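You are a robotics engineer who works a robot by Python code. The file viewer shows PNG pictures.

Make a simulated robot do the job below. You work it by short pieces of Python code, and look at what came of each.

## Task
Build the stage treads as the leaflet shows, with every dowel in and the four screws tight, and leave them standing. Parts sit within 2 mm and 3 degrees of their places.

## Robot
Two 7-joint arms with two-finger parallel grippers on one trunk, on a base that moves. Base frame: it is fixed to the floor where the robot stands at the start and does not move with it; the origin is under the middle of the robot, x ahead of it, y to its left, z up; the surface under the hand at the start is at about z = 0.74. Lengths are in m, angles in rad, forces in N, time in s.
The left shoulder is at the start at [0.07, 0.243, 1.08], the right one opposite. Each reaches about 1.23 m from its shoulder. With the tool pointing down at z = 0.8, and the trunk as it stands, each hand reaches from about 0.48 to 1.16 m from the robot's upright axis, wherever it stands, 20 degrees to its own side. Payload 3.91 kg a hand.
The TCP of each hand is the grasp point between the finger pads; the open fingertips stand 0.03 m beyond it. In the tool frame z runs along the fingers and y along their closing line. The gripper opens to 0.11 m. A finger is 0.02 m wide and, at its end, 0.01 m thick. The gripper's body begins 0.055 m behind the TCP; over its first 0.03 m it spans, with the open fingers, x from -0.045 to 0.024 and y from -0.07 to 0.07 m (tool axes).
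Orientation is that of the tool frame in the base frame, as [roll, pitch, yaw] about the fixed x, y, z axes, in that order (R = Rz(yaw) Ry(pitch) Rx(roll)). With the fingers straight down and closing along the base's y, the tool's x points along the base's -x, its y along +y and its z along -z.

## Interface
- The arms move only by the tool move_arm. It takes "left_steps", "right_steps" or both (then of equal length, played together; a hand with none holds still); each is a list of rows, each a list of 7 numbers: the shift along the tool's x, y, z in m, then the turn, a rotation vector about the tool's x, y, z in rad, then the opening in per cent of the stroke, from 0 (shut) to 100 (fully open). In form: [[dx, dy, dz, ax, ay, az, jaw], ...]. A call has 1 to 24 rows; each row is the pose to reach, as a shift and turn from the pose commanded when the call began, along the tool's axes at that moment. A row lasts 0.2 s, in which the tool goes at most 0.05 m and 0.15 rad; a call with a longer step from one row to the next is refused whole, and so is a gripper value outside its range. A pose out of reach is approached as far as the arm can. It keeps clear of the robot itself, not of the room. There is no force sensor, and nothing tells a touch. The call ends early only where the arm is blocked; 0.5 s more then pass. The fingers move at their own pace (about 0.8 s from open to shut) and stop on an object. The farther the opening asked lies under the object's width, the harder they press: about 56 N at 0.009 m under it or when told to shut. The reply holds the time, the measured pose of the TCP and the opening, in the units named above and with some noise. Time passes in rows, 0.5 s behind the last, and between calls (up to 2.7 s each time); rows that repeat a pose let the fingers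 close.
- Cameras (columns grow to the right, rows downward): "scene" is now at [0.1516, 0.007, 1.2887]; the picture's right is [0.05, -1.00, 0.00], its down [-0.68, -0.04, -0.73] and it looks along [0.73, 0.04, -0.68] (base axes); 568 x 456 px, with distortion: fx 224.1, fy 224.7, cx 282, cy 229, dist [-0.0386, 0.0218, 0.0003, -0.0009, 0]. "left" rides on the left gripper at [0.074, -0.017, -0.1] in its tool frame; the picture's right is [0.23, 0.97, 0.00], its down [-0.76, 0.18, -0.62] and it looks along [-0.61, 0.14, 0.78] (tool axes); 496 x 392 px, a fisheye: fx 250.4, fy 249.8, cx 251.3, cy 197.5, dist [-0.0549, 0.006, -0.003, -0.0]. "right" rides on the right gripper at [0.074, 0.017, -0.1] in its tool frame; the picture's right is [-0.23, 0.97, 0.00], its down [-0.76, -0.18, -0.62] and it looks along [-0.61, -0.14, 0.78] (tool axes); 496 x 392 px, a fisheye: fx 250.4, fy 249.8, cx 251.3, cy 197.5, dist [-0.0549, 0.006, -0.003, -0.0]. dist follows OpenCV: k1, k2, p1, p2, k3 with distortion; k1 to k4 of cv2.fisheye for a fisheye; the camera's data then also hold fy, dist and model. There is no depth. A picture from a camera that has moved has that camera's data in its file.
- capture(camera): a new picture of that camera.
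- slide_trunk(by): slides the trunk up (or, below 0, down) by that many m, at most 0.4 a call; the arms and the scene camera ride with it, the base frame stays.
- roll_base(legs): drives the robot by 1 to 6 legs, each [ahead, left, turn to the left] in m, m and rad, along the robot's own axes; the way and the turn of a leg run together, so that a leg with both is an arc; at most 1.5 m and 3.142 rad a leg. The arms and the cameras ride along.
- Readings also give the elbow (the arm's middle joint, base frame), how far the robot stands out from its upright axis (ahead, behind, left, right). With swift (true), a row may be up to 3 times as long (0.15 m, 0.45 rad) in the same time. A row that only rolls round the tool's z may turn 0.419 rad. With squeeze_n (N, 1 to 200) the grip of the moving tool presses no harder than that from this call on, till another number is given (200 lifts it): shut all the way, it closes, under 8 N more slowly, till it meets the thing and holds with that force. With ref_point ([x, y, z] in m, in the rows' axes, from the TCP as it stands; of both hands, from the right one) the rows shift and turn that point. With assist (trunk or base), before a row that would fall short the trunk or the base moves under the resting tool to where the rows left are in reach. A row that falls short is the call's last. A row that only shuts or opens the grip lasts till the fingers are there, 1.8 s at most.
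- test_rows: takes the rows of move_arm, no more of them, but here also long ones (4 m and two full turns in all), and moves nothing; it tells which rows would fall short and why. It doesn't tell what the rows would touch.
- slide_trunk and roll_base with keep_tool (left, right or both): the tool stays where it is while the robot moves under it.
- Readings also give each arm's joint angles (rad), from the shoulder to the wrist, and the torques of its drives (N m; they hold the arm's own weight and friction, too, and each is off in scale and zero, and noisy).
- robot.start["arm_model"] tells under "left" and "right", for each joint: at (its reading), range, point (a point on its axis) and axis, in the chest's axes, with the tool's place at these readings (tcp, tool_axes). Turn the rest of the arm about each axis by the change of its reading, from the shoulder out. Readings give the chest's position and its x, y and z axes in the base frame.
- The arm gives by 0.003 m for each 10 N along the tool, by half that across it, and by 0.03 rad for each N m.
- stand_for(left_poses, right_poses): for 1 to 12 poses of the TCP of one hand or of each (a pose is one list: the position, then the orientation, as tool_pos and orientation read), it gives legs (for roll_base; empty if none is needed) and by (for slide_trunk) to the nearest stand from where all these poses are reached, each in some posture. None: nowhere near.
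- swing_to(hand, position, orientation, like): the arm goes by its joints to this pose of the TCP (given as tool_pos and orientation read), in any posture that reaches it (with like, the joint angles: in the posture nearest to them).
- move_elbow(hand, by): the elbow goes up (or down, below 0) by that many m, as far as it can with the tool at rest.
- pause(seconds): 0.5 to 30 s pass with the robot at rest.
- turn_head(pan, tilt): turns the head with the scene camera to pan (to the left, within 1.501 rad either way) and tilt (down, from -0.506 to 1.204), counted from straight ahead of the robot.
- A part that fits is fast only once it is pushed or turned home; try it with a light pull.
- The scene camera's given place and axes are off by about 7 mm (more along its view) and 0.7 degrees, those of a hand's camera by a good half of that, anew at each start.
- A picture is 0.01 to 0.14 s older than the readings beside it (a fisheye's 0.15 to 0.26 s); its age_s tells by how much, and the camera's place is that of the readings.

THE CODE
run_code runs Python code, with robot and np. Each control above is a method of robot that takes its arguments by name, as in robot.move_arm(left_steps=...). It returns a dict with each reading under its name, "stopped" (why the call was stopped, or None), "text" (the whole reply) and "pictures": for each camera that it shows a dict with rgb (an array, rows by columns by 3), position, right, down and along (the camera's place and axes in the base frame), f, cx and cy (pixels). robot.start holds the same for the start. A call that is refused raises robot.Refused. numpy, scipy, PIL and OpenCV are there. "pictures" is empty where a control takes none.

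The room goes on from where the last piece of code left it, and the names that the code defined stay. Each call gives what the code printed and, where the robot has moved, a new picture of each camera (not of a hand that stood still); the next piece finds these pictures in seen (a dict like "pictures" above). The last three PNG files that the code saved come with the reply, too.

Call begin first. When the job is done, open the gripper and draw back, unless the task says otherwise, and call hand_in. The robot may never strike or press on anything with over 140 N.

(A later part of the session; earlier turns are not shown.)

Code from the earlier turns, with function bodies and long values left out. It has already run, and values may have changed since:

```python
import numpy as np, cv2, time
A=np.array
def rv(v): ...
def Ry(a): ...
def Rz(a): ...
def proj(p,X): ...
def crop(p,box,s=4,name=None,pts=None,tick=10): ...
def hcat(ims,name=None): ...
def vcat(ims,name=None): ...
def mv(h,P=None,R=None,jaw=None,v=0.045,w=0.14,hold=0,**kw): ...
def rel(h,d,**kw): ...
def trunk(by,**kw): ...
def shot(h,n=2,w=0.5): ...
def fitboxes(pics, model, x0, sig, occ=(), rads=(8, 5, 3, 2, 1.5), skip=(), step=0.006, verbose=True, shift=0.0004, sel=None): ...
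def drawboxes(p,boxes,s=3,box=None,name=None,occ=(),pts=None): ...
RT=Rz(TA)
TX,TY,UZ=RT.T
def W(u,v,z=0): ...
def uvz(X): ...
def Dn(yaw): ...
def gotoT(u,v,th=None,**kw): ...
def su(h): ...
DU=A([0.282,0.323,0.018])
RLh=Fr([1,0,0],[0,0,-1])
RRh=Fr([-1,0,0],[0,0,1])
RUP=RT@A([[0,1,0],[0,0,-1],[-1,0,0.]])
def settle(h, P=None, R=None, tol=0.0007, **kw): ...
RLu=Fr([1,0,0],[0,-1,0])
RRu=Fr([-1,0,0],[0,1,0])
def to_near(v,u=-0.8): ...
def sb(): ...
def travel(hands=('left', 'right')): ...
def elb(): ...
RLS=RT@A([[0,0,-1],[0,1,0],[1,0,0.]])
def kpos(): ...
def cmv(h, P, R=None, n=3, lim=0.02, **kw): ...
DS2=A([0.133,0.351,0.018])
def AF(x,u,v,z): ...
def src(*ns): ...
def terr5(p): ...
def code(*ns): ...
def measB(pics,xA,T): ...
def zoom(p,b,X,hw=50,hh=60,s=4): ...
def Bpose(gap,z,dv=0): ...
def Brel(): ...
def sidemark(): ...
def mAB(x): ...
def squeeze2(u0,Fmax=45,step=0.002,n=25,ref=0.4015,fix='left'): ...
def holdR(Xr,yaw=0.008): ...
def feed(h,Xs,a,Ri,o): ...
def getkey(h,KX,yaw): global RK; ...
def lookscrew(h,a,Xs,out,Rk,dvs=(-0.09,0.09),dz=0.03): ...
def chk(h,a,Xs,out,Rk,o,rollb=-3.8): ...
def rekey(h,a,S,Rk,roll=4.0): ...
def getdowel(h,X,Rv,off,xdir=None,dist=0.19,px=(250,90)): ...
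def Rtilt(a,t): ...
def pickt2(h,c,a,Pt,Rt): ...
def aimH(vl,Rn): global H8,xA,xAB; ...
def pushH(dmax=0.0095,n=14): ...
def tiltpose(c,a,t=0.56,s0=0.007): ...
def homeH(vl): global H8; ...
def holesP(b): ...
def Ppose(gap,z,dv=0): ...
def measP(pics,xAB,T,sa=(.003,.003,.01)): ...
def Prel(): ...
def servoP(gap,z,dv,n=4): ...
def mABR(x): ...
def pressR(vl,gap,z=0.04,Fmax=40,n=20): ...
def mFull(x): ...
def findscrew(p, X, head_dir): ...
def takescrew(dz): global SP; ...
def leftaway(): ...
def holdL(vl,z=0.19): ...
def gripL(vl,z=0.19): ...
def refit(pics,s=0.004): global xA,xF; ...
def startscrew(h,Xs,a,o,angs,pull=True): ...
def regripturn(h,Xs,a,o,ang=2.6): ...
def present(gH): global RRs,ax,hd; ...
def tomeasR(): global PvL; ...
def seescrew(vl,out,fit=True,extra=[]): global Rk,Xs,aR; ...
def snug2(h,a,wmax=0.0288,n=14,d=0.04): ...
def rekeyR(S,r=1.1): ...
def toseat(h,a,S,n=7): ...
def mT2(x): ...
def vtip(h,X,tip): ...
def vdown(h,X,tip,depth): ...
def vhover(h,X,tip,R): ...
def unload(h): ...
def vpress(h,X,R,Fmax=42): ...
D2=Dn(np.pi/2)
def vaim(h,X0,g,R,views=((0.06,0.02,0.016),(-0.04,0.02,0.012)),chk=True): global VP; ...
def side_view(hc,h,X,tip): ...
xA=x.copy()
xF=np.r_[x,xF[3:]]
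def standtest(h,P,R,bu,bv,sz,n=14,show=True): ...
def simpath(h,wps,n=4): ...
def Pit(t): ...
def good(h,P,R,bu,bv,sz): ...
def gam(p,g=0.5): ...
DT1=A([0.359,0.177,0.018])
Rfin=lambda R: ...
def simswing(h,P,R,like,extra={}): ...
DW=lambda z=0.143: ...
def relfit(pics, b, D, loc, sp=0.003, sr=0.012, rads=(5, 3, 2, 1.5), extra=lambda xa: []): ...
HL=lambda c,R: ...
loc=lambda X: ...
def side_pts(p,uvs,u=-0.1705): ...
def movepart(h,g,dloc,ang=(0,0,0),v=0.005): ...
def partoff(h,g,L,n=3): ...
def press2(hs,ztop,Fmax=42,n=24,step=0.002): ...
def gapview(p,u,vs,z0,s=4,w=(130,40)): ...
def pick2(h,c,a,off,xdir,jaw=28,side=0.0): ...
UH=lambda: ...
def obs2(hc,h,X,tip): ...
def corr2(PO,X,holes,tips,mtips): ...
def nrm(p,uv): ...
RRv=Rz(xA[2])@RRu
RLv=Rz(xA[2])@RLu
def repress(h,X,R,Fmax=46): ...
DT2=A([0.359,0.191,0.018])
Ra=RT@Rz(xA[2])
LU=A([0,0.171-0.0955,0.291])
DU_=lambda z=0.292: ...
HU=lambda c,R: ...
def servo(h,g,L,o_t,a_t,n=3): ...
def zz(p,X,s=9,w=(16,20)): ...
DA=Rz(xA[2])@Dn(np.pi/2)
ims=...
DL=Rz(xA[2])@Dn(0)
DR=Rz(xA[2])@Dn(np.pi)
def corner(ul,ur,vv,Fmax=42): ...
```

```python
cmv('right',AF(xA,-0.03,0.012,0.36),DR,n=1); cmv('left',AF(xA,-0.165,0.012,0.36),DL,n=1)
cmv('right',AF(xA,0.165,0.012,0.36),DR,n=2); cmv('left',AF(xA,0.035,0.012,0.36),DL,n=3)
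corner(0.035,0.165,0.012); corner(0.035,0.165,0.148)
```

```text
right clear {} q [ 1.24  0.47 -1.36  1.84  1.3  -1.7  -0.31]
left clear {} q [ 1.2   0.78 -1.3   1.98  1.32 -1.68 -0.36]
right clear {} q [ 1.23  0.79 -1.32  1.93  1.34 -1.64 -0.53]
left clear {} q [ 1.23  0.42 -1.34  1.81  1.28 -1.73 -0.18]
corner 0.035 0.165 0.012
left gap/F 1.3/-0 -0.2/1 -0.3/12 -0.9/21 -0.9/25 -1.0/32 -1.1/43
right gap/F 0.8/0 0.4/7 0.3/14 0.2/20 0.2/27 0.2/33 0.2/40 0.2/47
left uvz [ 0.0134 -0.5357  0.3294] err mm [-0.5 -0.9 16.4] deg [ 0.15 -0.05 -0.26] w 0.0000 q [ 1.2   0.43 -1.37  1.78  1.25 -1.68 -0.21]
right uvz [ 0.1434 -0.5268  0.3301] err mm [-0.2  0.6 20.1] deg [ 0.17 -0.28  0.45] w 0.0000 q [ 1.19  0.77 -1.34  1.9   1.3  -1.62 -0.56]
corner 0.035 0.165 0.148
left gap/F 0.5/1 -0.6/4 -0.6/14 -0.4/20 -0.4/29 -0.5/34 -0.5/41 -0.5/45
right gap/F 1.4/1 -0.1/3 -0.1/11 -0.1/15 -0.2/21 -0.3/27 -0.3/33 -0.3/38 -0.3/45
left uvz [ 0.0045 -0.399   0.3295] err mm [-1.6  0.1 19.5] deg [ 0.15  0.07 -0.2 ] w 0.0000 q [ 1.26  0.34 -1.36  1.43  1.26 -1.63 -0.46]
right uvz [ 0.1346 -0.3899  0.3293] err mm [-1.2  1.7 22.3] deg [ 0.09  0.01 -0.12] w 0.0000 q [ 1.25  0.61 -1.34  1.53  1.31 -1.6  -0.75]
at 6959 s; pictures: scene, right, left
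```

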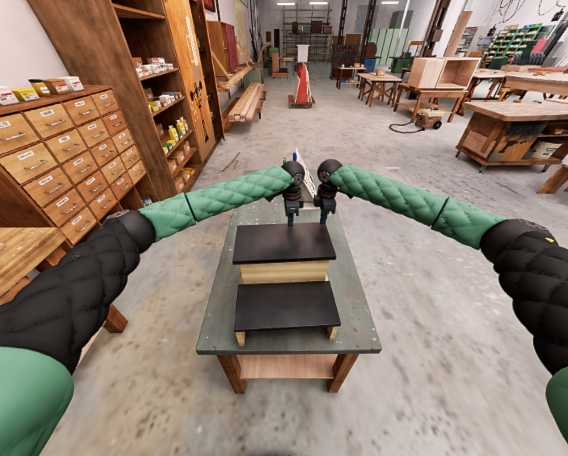

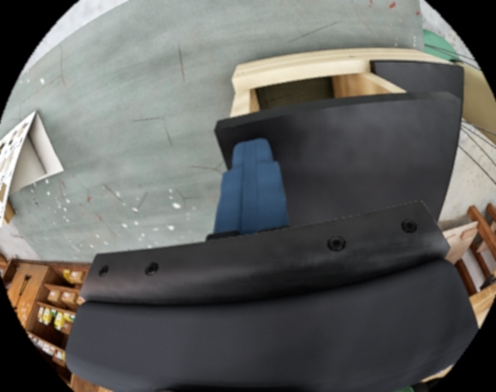

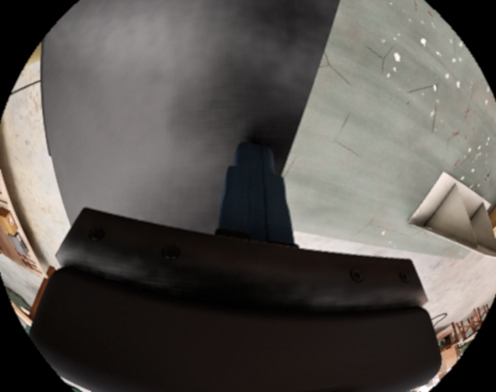

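```python
cmv('left',AF(xA,0.0,0.13,0.39),DL,n=1); cmv('right',AF(xA,0.19,0.13,0.39),DR,n=1)
cmv('left',AF(xA,-0.2,0.05,0.42),DA); cmv('right',AF(xA,0.22,0.05,0.42),DA)
cmv('left',AF(xA,-0.36,0.0,0.42),RLh); cmv('right',AF(xA,0.36,0.0,0.42),RRh)
ML=[];MR=[]
for du,dv,z in ((0.36,0.0,0.24),(0.36,0.08,0.22),(0.40,-0.06,0.26)):
    cmv('left',AF(xA,-du,dv,z),RLv,jaw=100); cmv('right',AF(xA,du,dv,z),RRv,jaw=100); ML.append(shot('left',4)); MR.append(shot('right',4))
def mAll(x):
    # 0-5 whole pose; 6,7 lean A,B; 8 B dv; 9,10 upper dv,dz; 11,12 lower dv,dz; 13,14 A,B dz
    Rg=rv(Ra@A(x[3:6])); o=AF(xA,0,0,0)+Ra@A(x[:3]); f=lambda *l: o+Rg@Ra@A(l); Rz0=Rg@Rz(xA[2])
    return [(f(0,x[6]*0.075,0.141+x[13]),Rz0@RUP@Ry(x[6]),DU),(f(-0.1705,-0.0045,0.0665),Rz0@RLS,DS2),(f(0,0.162+x[8]+x[7]*0.075,0.141+x[14]),Rz0@RUP@Ry(x[7]),DU),(f(0.1705,-0.0045,0.0665),Rz0@RLS,DS2),
            (f(0,-0.0995+x[11],0.142+x[12]),Rg@Ra,DT1),(f(0,LU[1]+x[9],0.291+x[10]),Rg@Ra,DT2)]
b=mAll(np.r_[np.zeros(6),0.01,np.zeros(8)])[0]; print('lean sign: top shift per +0.01',[(loc(b[0]+s*b[1][:,0]*0.141)).round(4) for s in (1,-1)])
sg=[.003]*3+[.012]*3+[.02,.02,.002,.004,.002,.003,.002,.001,.001]
for nm,ps in (('L',ML),('R',MR)):
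    for p in ps:
        x=fitboxes([p],mAll,np.zeros(15),sg,rads=(4,3,2,1.5),verbose=False); print(nm,'lean mrad',(x[6:8]*1000).round(1),'mm',(x[8:]*1000).round(1),'rot mrad',(x[3:6]*1000).round(1))
vcat([drawboxes(ML[0],mAll(np.zeros(15)),2),drawboxes(MR[0],mAll(np.zeros(15)),2)],'a.png');
```

```text
left clear {} q [ 1.3   0.42 -1.31  1.58  1.31 -1.71 -0.41]
right clear {} q [ 1.3   0.69 -1.31  1.64  1.36 -1.66 -0.71]
left clear {} q [ 1.17  0.79 -1.13  1.92  1.35 -1.8   1.1 ]
right clear {} q [ 1.22  0.81 -1.18  1.86  1.36 -1.75  0.92]
left clear {} q [ 0.34  1.04 -0.4   1.79  2.62 -1.18  0.09]
right clear {} q [ 0.47  1.01 -0.5   1.67  2.62 -1.24  0.08]
left clear {} q [ 0.23  0.92 -0.46  1.6   2.54 -1.21  1.44]
right clear {} q [ 0.44  0.89 -0.63  1.43  2.58 -1.38  1.4 ]
left clear {} q [ 0.4   0.8  -0.52  1.38  2.48 -1.31  1.45]
right clear {} q [ 0.58  0.75 -0.67  1.18  2.52 -1.48  1.4 ]
left clear {} q [ 0.04  0.99 -0.29  1.71  2.57 -1.23  1.44]
right clear {} q [ 0.26  0.95 -0.44  1.52  2.56 -1.42  1.44]
lean sign: top shift per +0.01 [array([-0.    ,  0.0022,  0.    ]), array([ 0.    , -0.0007,  0.282 ])]
L lean mrad [9.1 5.9] mm [ 0.5 -0.9  0.9 -1.2  0.  -0.   0.1] rot mrad [-2.7 -1.4 -2.3]
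L lean mrad [1.  2.5] mm [-0.3 -0.9  0.3 -0.   1.3  0.   0.1] rot mrad [-2.6  5.5 -0. ]
L lean mrad [5.1 5. ] mm [-0.4 -0.9  0.2  0.8  1.3 -0.  -0. ] rot mrad [ 0.4  3.6 -3.2]
R lean mrad [1.4 9.6] mm [ 0.2 -0.8  0.1  1.2  0.5 -0.  -0.1] rot mrad [ 1.1  3.2 -5.6]
R lean mrad [3.7 7.8] mm [ 0.4 -0.8  0.6  1.2  0.5 -0.1  0. ] rot mrad [ 1.8  1.9 -5.1]
R lean mrad [ 0.4 10.7] mm [ 0.3 -0.6 -0.3  0.1  0.5 -0.   0. ] rot mrad [ 3.7  0.2 -4.7]
at 7001 s; pictures: scene, right, left, a.png
```

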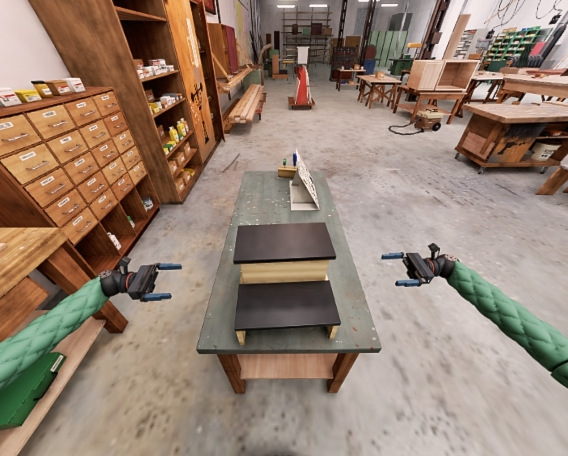

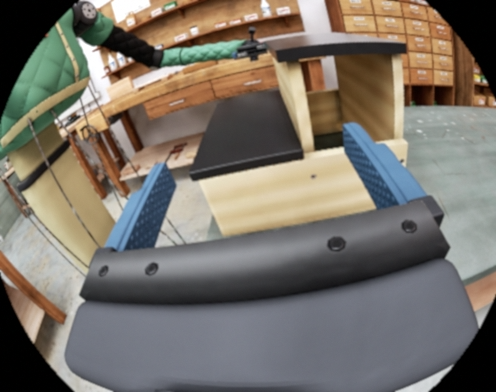

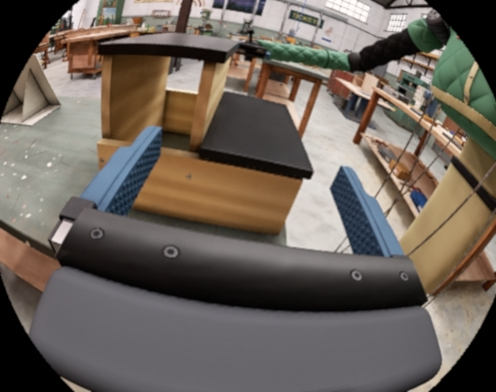

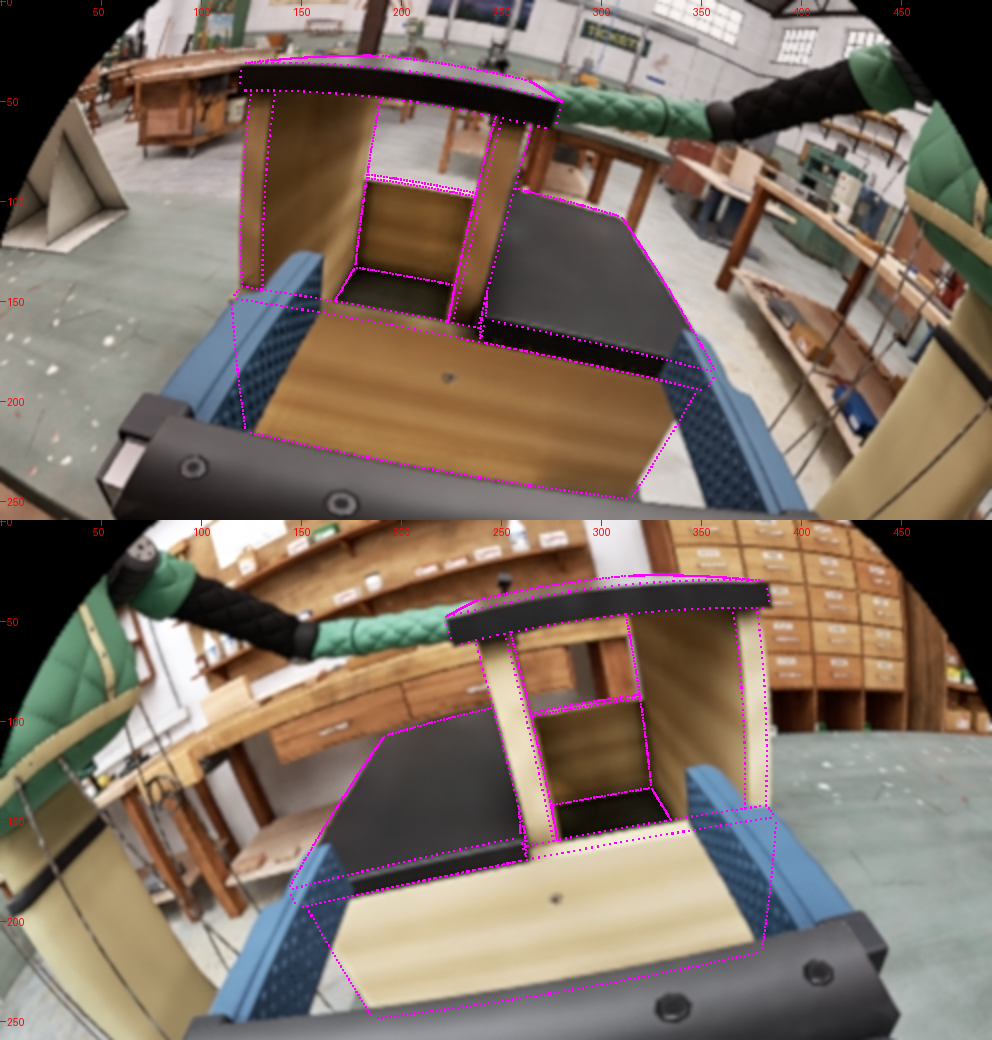

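```python
ims=[]
for vv in (0.0,0.13):
    cmv('left',AF(xA,-0.25,vv,0.13),RLv,jaw=100); cmv('right',AF(xA,0.25,vv,0.13),RRv,jaw=100); pl=shot('left',4); pr=shot('right',4)
    ims.append(hcat([crop(p,np.r_[proj(p,AF(xA,s*0.1795,0.0 if vv==0 else 0.162,0.11))[0]-[60,50],proj(p,AF(xA,s*0.1795,0.0 if vv==0 else 0.162,0.11))[0]+[60,50]],5) for p,s in ((pl,-1),(pr,1))]))
vcat(ims,'a.png');
```

```text
left clear {} q [ 0.23  0.69 -0.51  1.49  2.36 -1.18  1.39]
right clear {'wrist': ('table', 0.079)} q [ 0.36  0.66 -0.58  1.34  2.37 -1.35  1.37]
left clear {} q [ 0.48  0.56 -0.56  1.15  2.33 -1.32  1.38]
right clear {} q [ 0.61  0.5  -0.62  0.96  2.33 -1.49  1.34]
at 7016 s; pictures: scene, right, left, a.png
```

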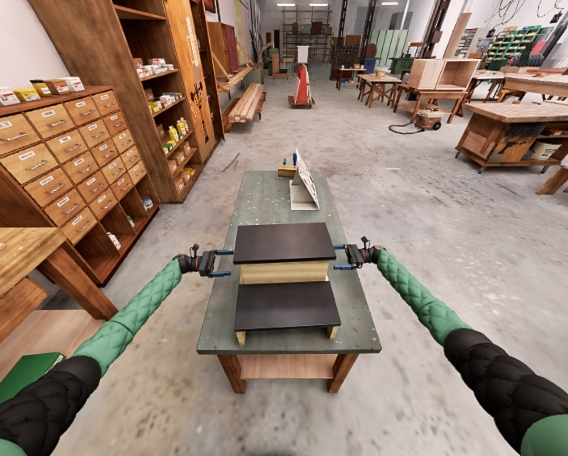

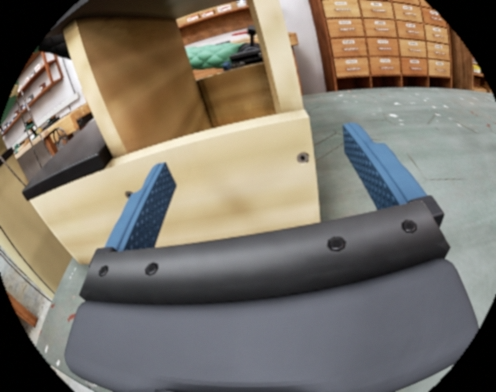

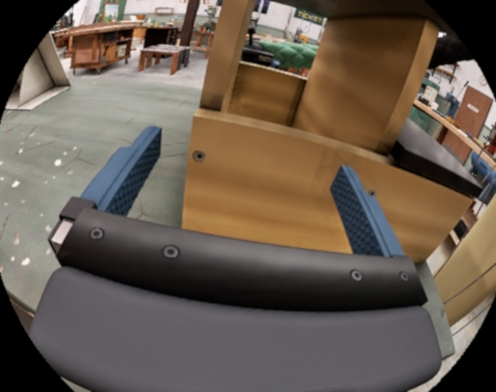

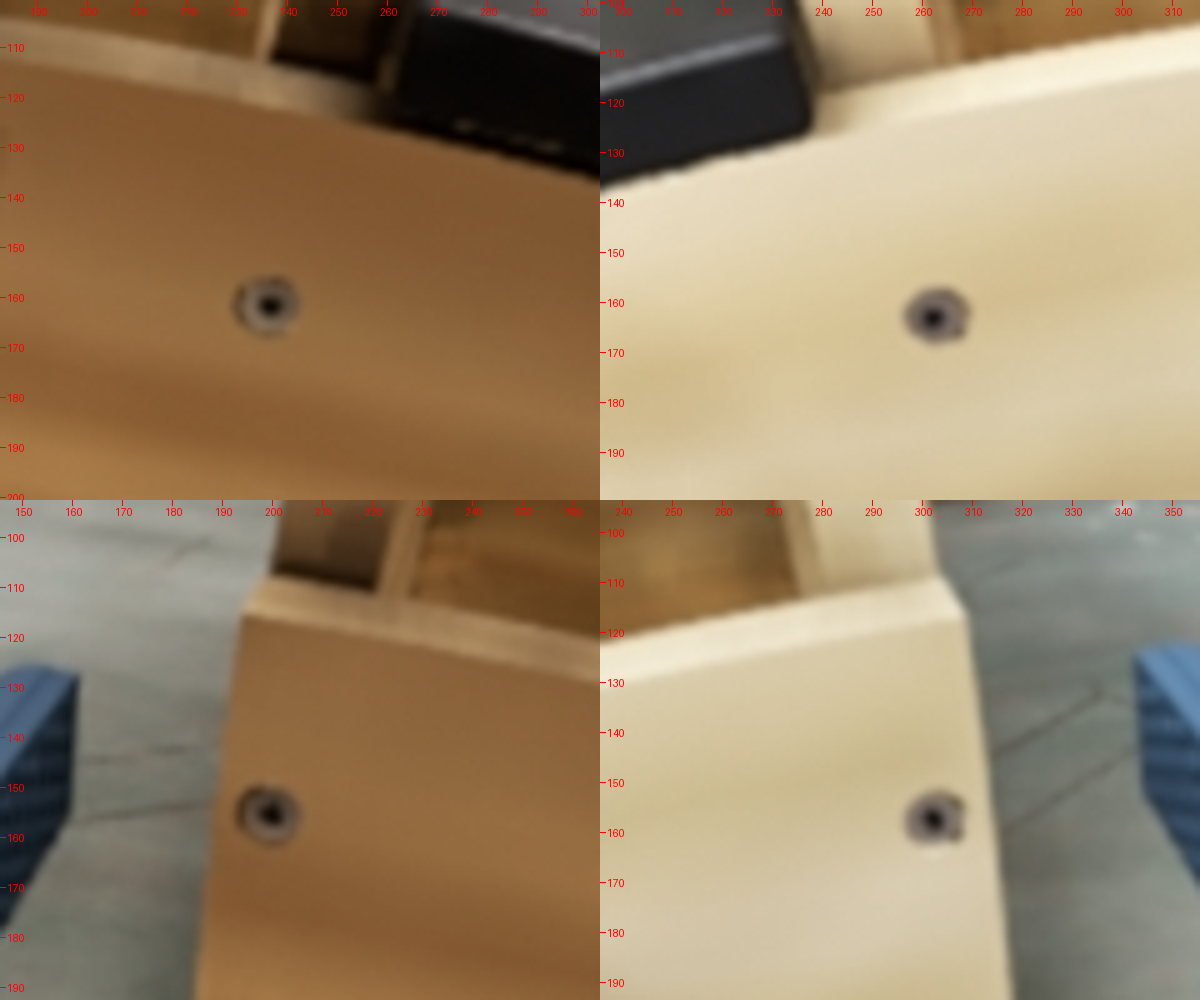

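```python
cmv('left',AF(xA,-0.34,0.0,0.2),RLv); cmv('right',AF(xA,0.34,0.0,0.2),RRv)
cmv('left',W(-0.38,-0.6,0.4),RLu); cmv('right',W(0.33,-0.6,0.4),RRu)
cmv('left',W(-0.38,-0.6,0.44),RLh); cmv('right',W(0.33,-0.6,0.44),RRh)
cmv('left',W(-0.34,-0.64,0.47),D2); cmv('right',W(0.28,-0.64,0.47),D2)
travel(); to_near(0.0); sb()
p0=robot.start['pictures']['scene']; pn=shot('scene',2); pl=shot('left',3)
print(uvz(p0['position']),uvz(pn['position']))
marks=A([W(0.003,0.6555,0.1358),W(0.232,0.143,0),W(0.232,0.566,0),W(0.035,0.143,0),W(0.035,0.566,0)])
def big(p,X,w=(130,80),s=4):
    c=proj(p,X)[0]; return crop(p,np.r_[c-w,c+w],s,pts=proj(p,marks))
try: vcat([big(dict(pn,**{k:(np.asarray(v) if not np.isscalar(v) else v) for k,v in p0.items() if k in ('rgb','position','right','down','along')}),W(0.05,0.45,0.05)),big(pn,W(0.05,0.45,0.05))],'a.png')
except Exception as e: print(e)
```

```text
left clear {} q [ 0.21  0.83 -0.43  1.56  2.45 -1.23  1.44]
right clear {} q [ 0.37  0.78 -0.52  1.38  2.45 -1.42  1.42]
left clear {} q [ 0.2   1.03 -0.3   1.84  2.58 -1.18  1.66]
right clear {} q [ 0.22  1.01 -0.29  1.82  2.58 -1.21  1.66]
left clear {} q [ 0.18  0.74  0.03  1.87  2.3  -1.39  0.41]
right clear {} q [ 0.19  0.72  0.04  1.86  2.28 -1.42  0.42]
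left clear {} q [ 0.93  1.05 -0.79  2.21  1.43 -1.92  1.03]
right clear {} q [ 0.92  1.02 -0.78  2.21  1.42 -1.92  1.03]
base uv [-0.788  0.009] th -0.024 shz 1.416
[-0.6608 -0.0083  0.5485] [-0.6357  0.0072  0.8905]
at 7065 s; pictures: scene, right, left, a.png
```

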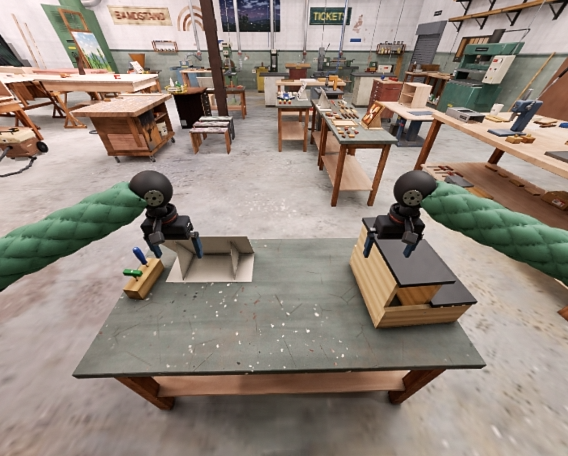

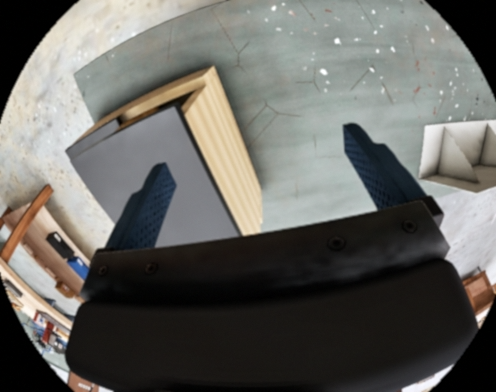

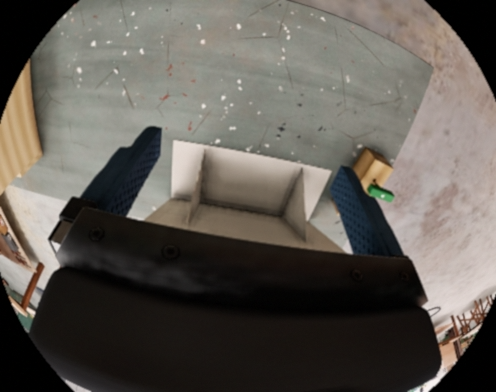

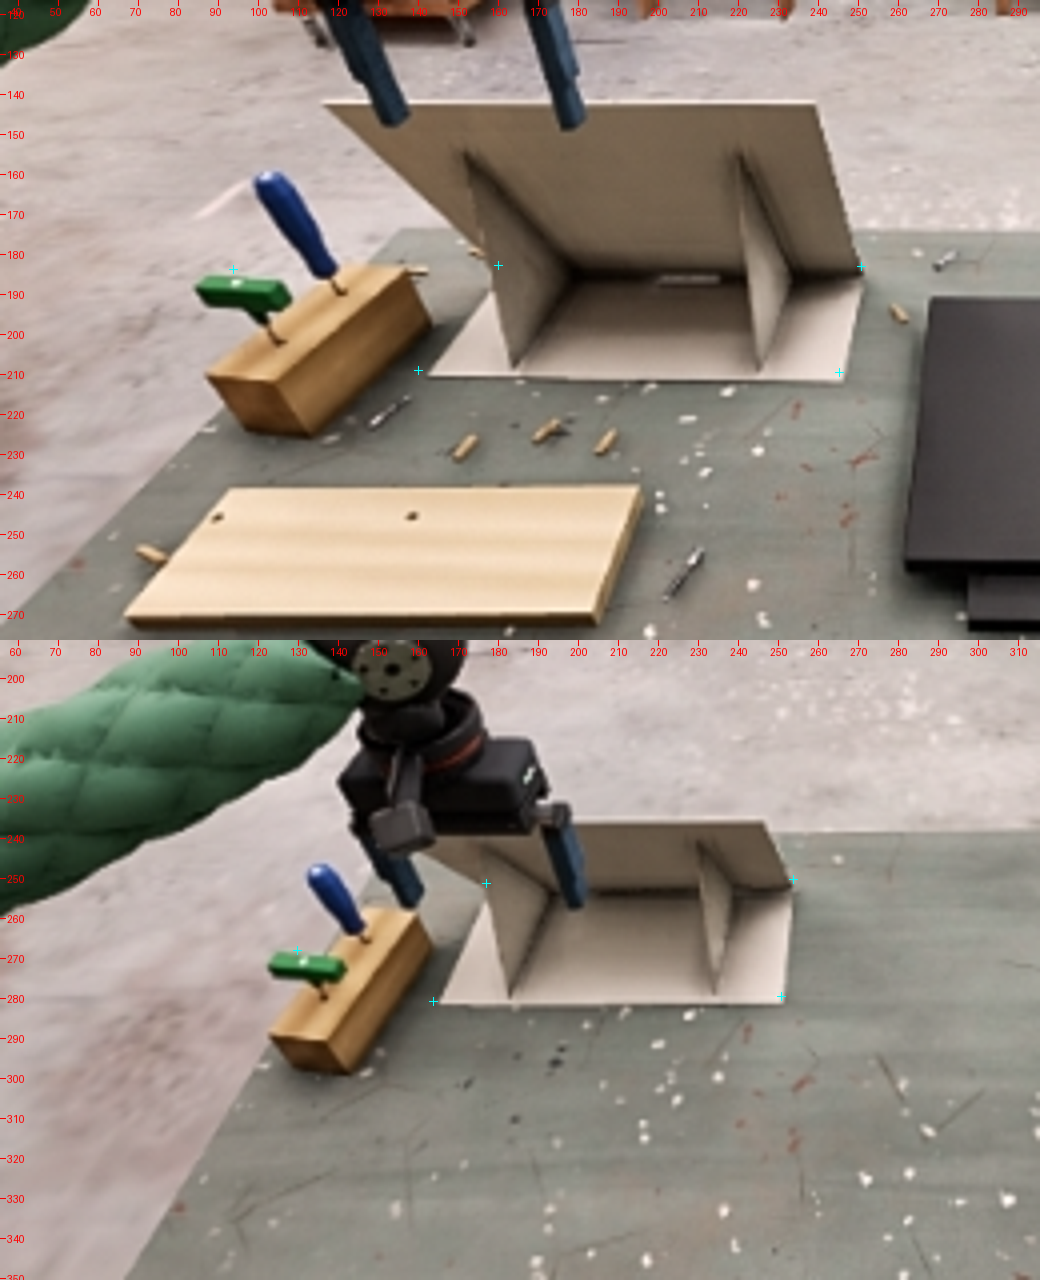

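```python
trunk(0.05); gotoT(-0.79,0.2,0); robot.pause(seconds=3); su('left'); su('right')
x=fitboxes([shot('right',3),shot('scene',2)],lambda x: mFull(np.r_[x,xF[3:]])+[(AF(x,0,-0.0995,0.142),RT@Rz(x[2]),DT1),(AF(x,*LU),RT@Rz(x[2]),DT2)],xA,[.003,.003,.01],rads=(4,3,2,1.5)); print(x,xA)
p=shot('scene',3); c=proj(p,AF(xA,0,0,0.15))[0]; crop(p,np.r_[c-[90,75],c+[90,75]],5).save('a.png')
```

```text
left uvz [-0.1909  0.5062  0.4992] err mm [0. 0. 0.] deg [0. 0. 0.] w 0.1100 q [ 0.94  1.07 -0.9   2.23  1.39 -1.82  1.04]
right uvz [-0.1871 -0.0959  0.502 ] err mm [0. 0. 0.] deg [0. 0. 0.] w 0.1095 q [ 0.99  1.08 -0.96  2.23  1.4  -1.78  1.04]
n 1237 med|r| 0.33 inl 0.77 shifts mm [ 0.6  0.8 -0.4 -0.6 -0.8  0.3]
[-0.0203 -0.5492  0.0609] [-0.0204 -0.5489  0.0577]
at 7073 s; pictures: scene, right, left, a.png
```

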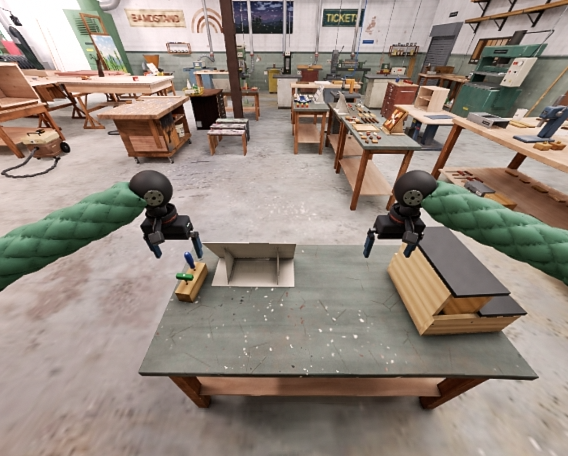

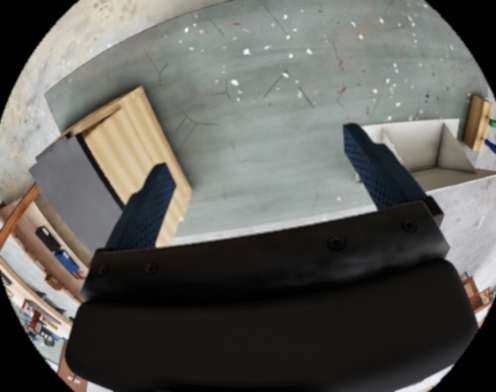

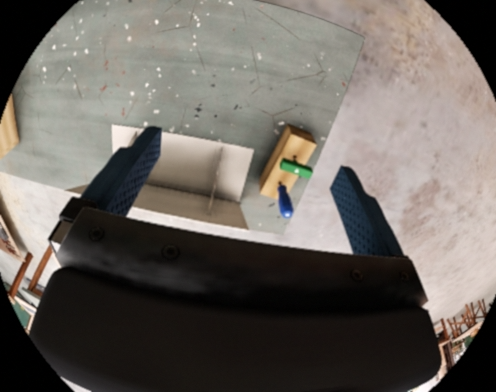

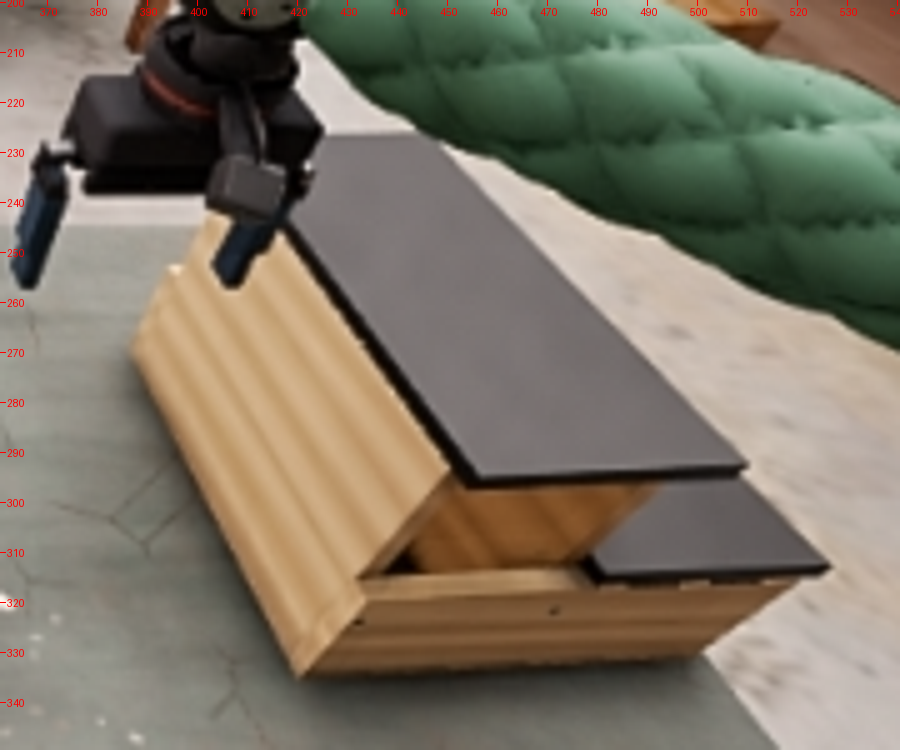

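Request:
hand_in()

```text
Handed in.
```

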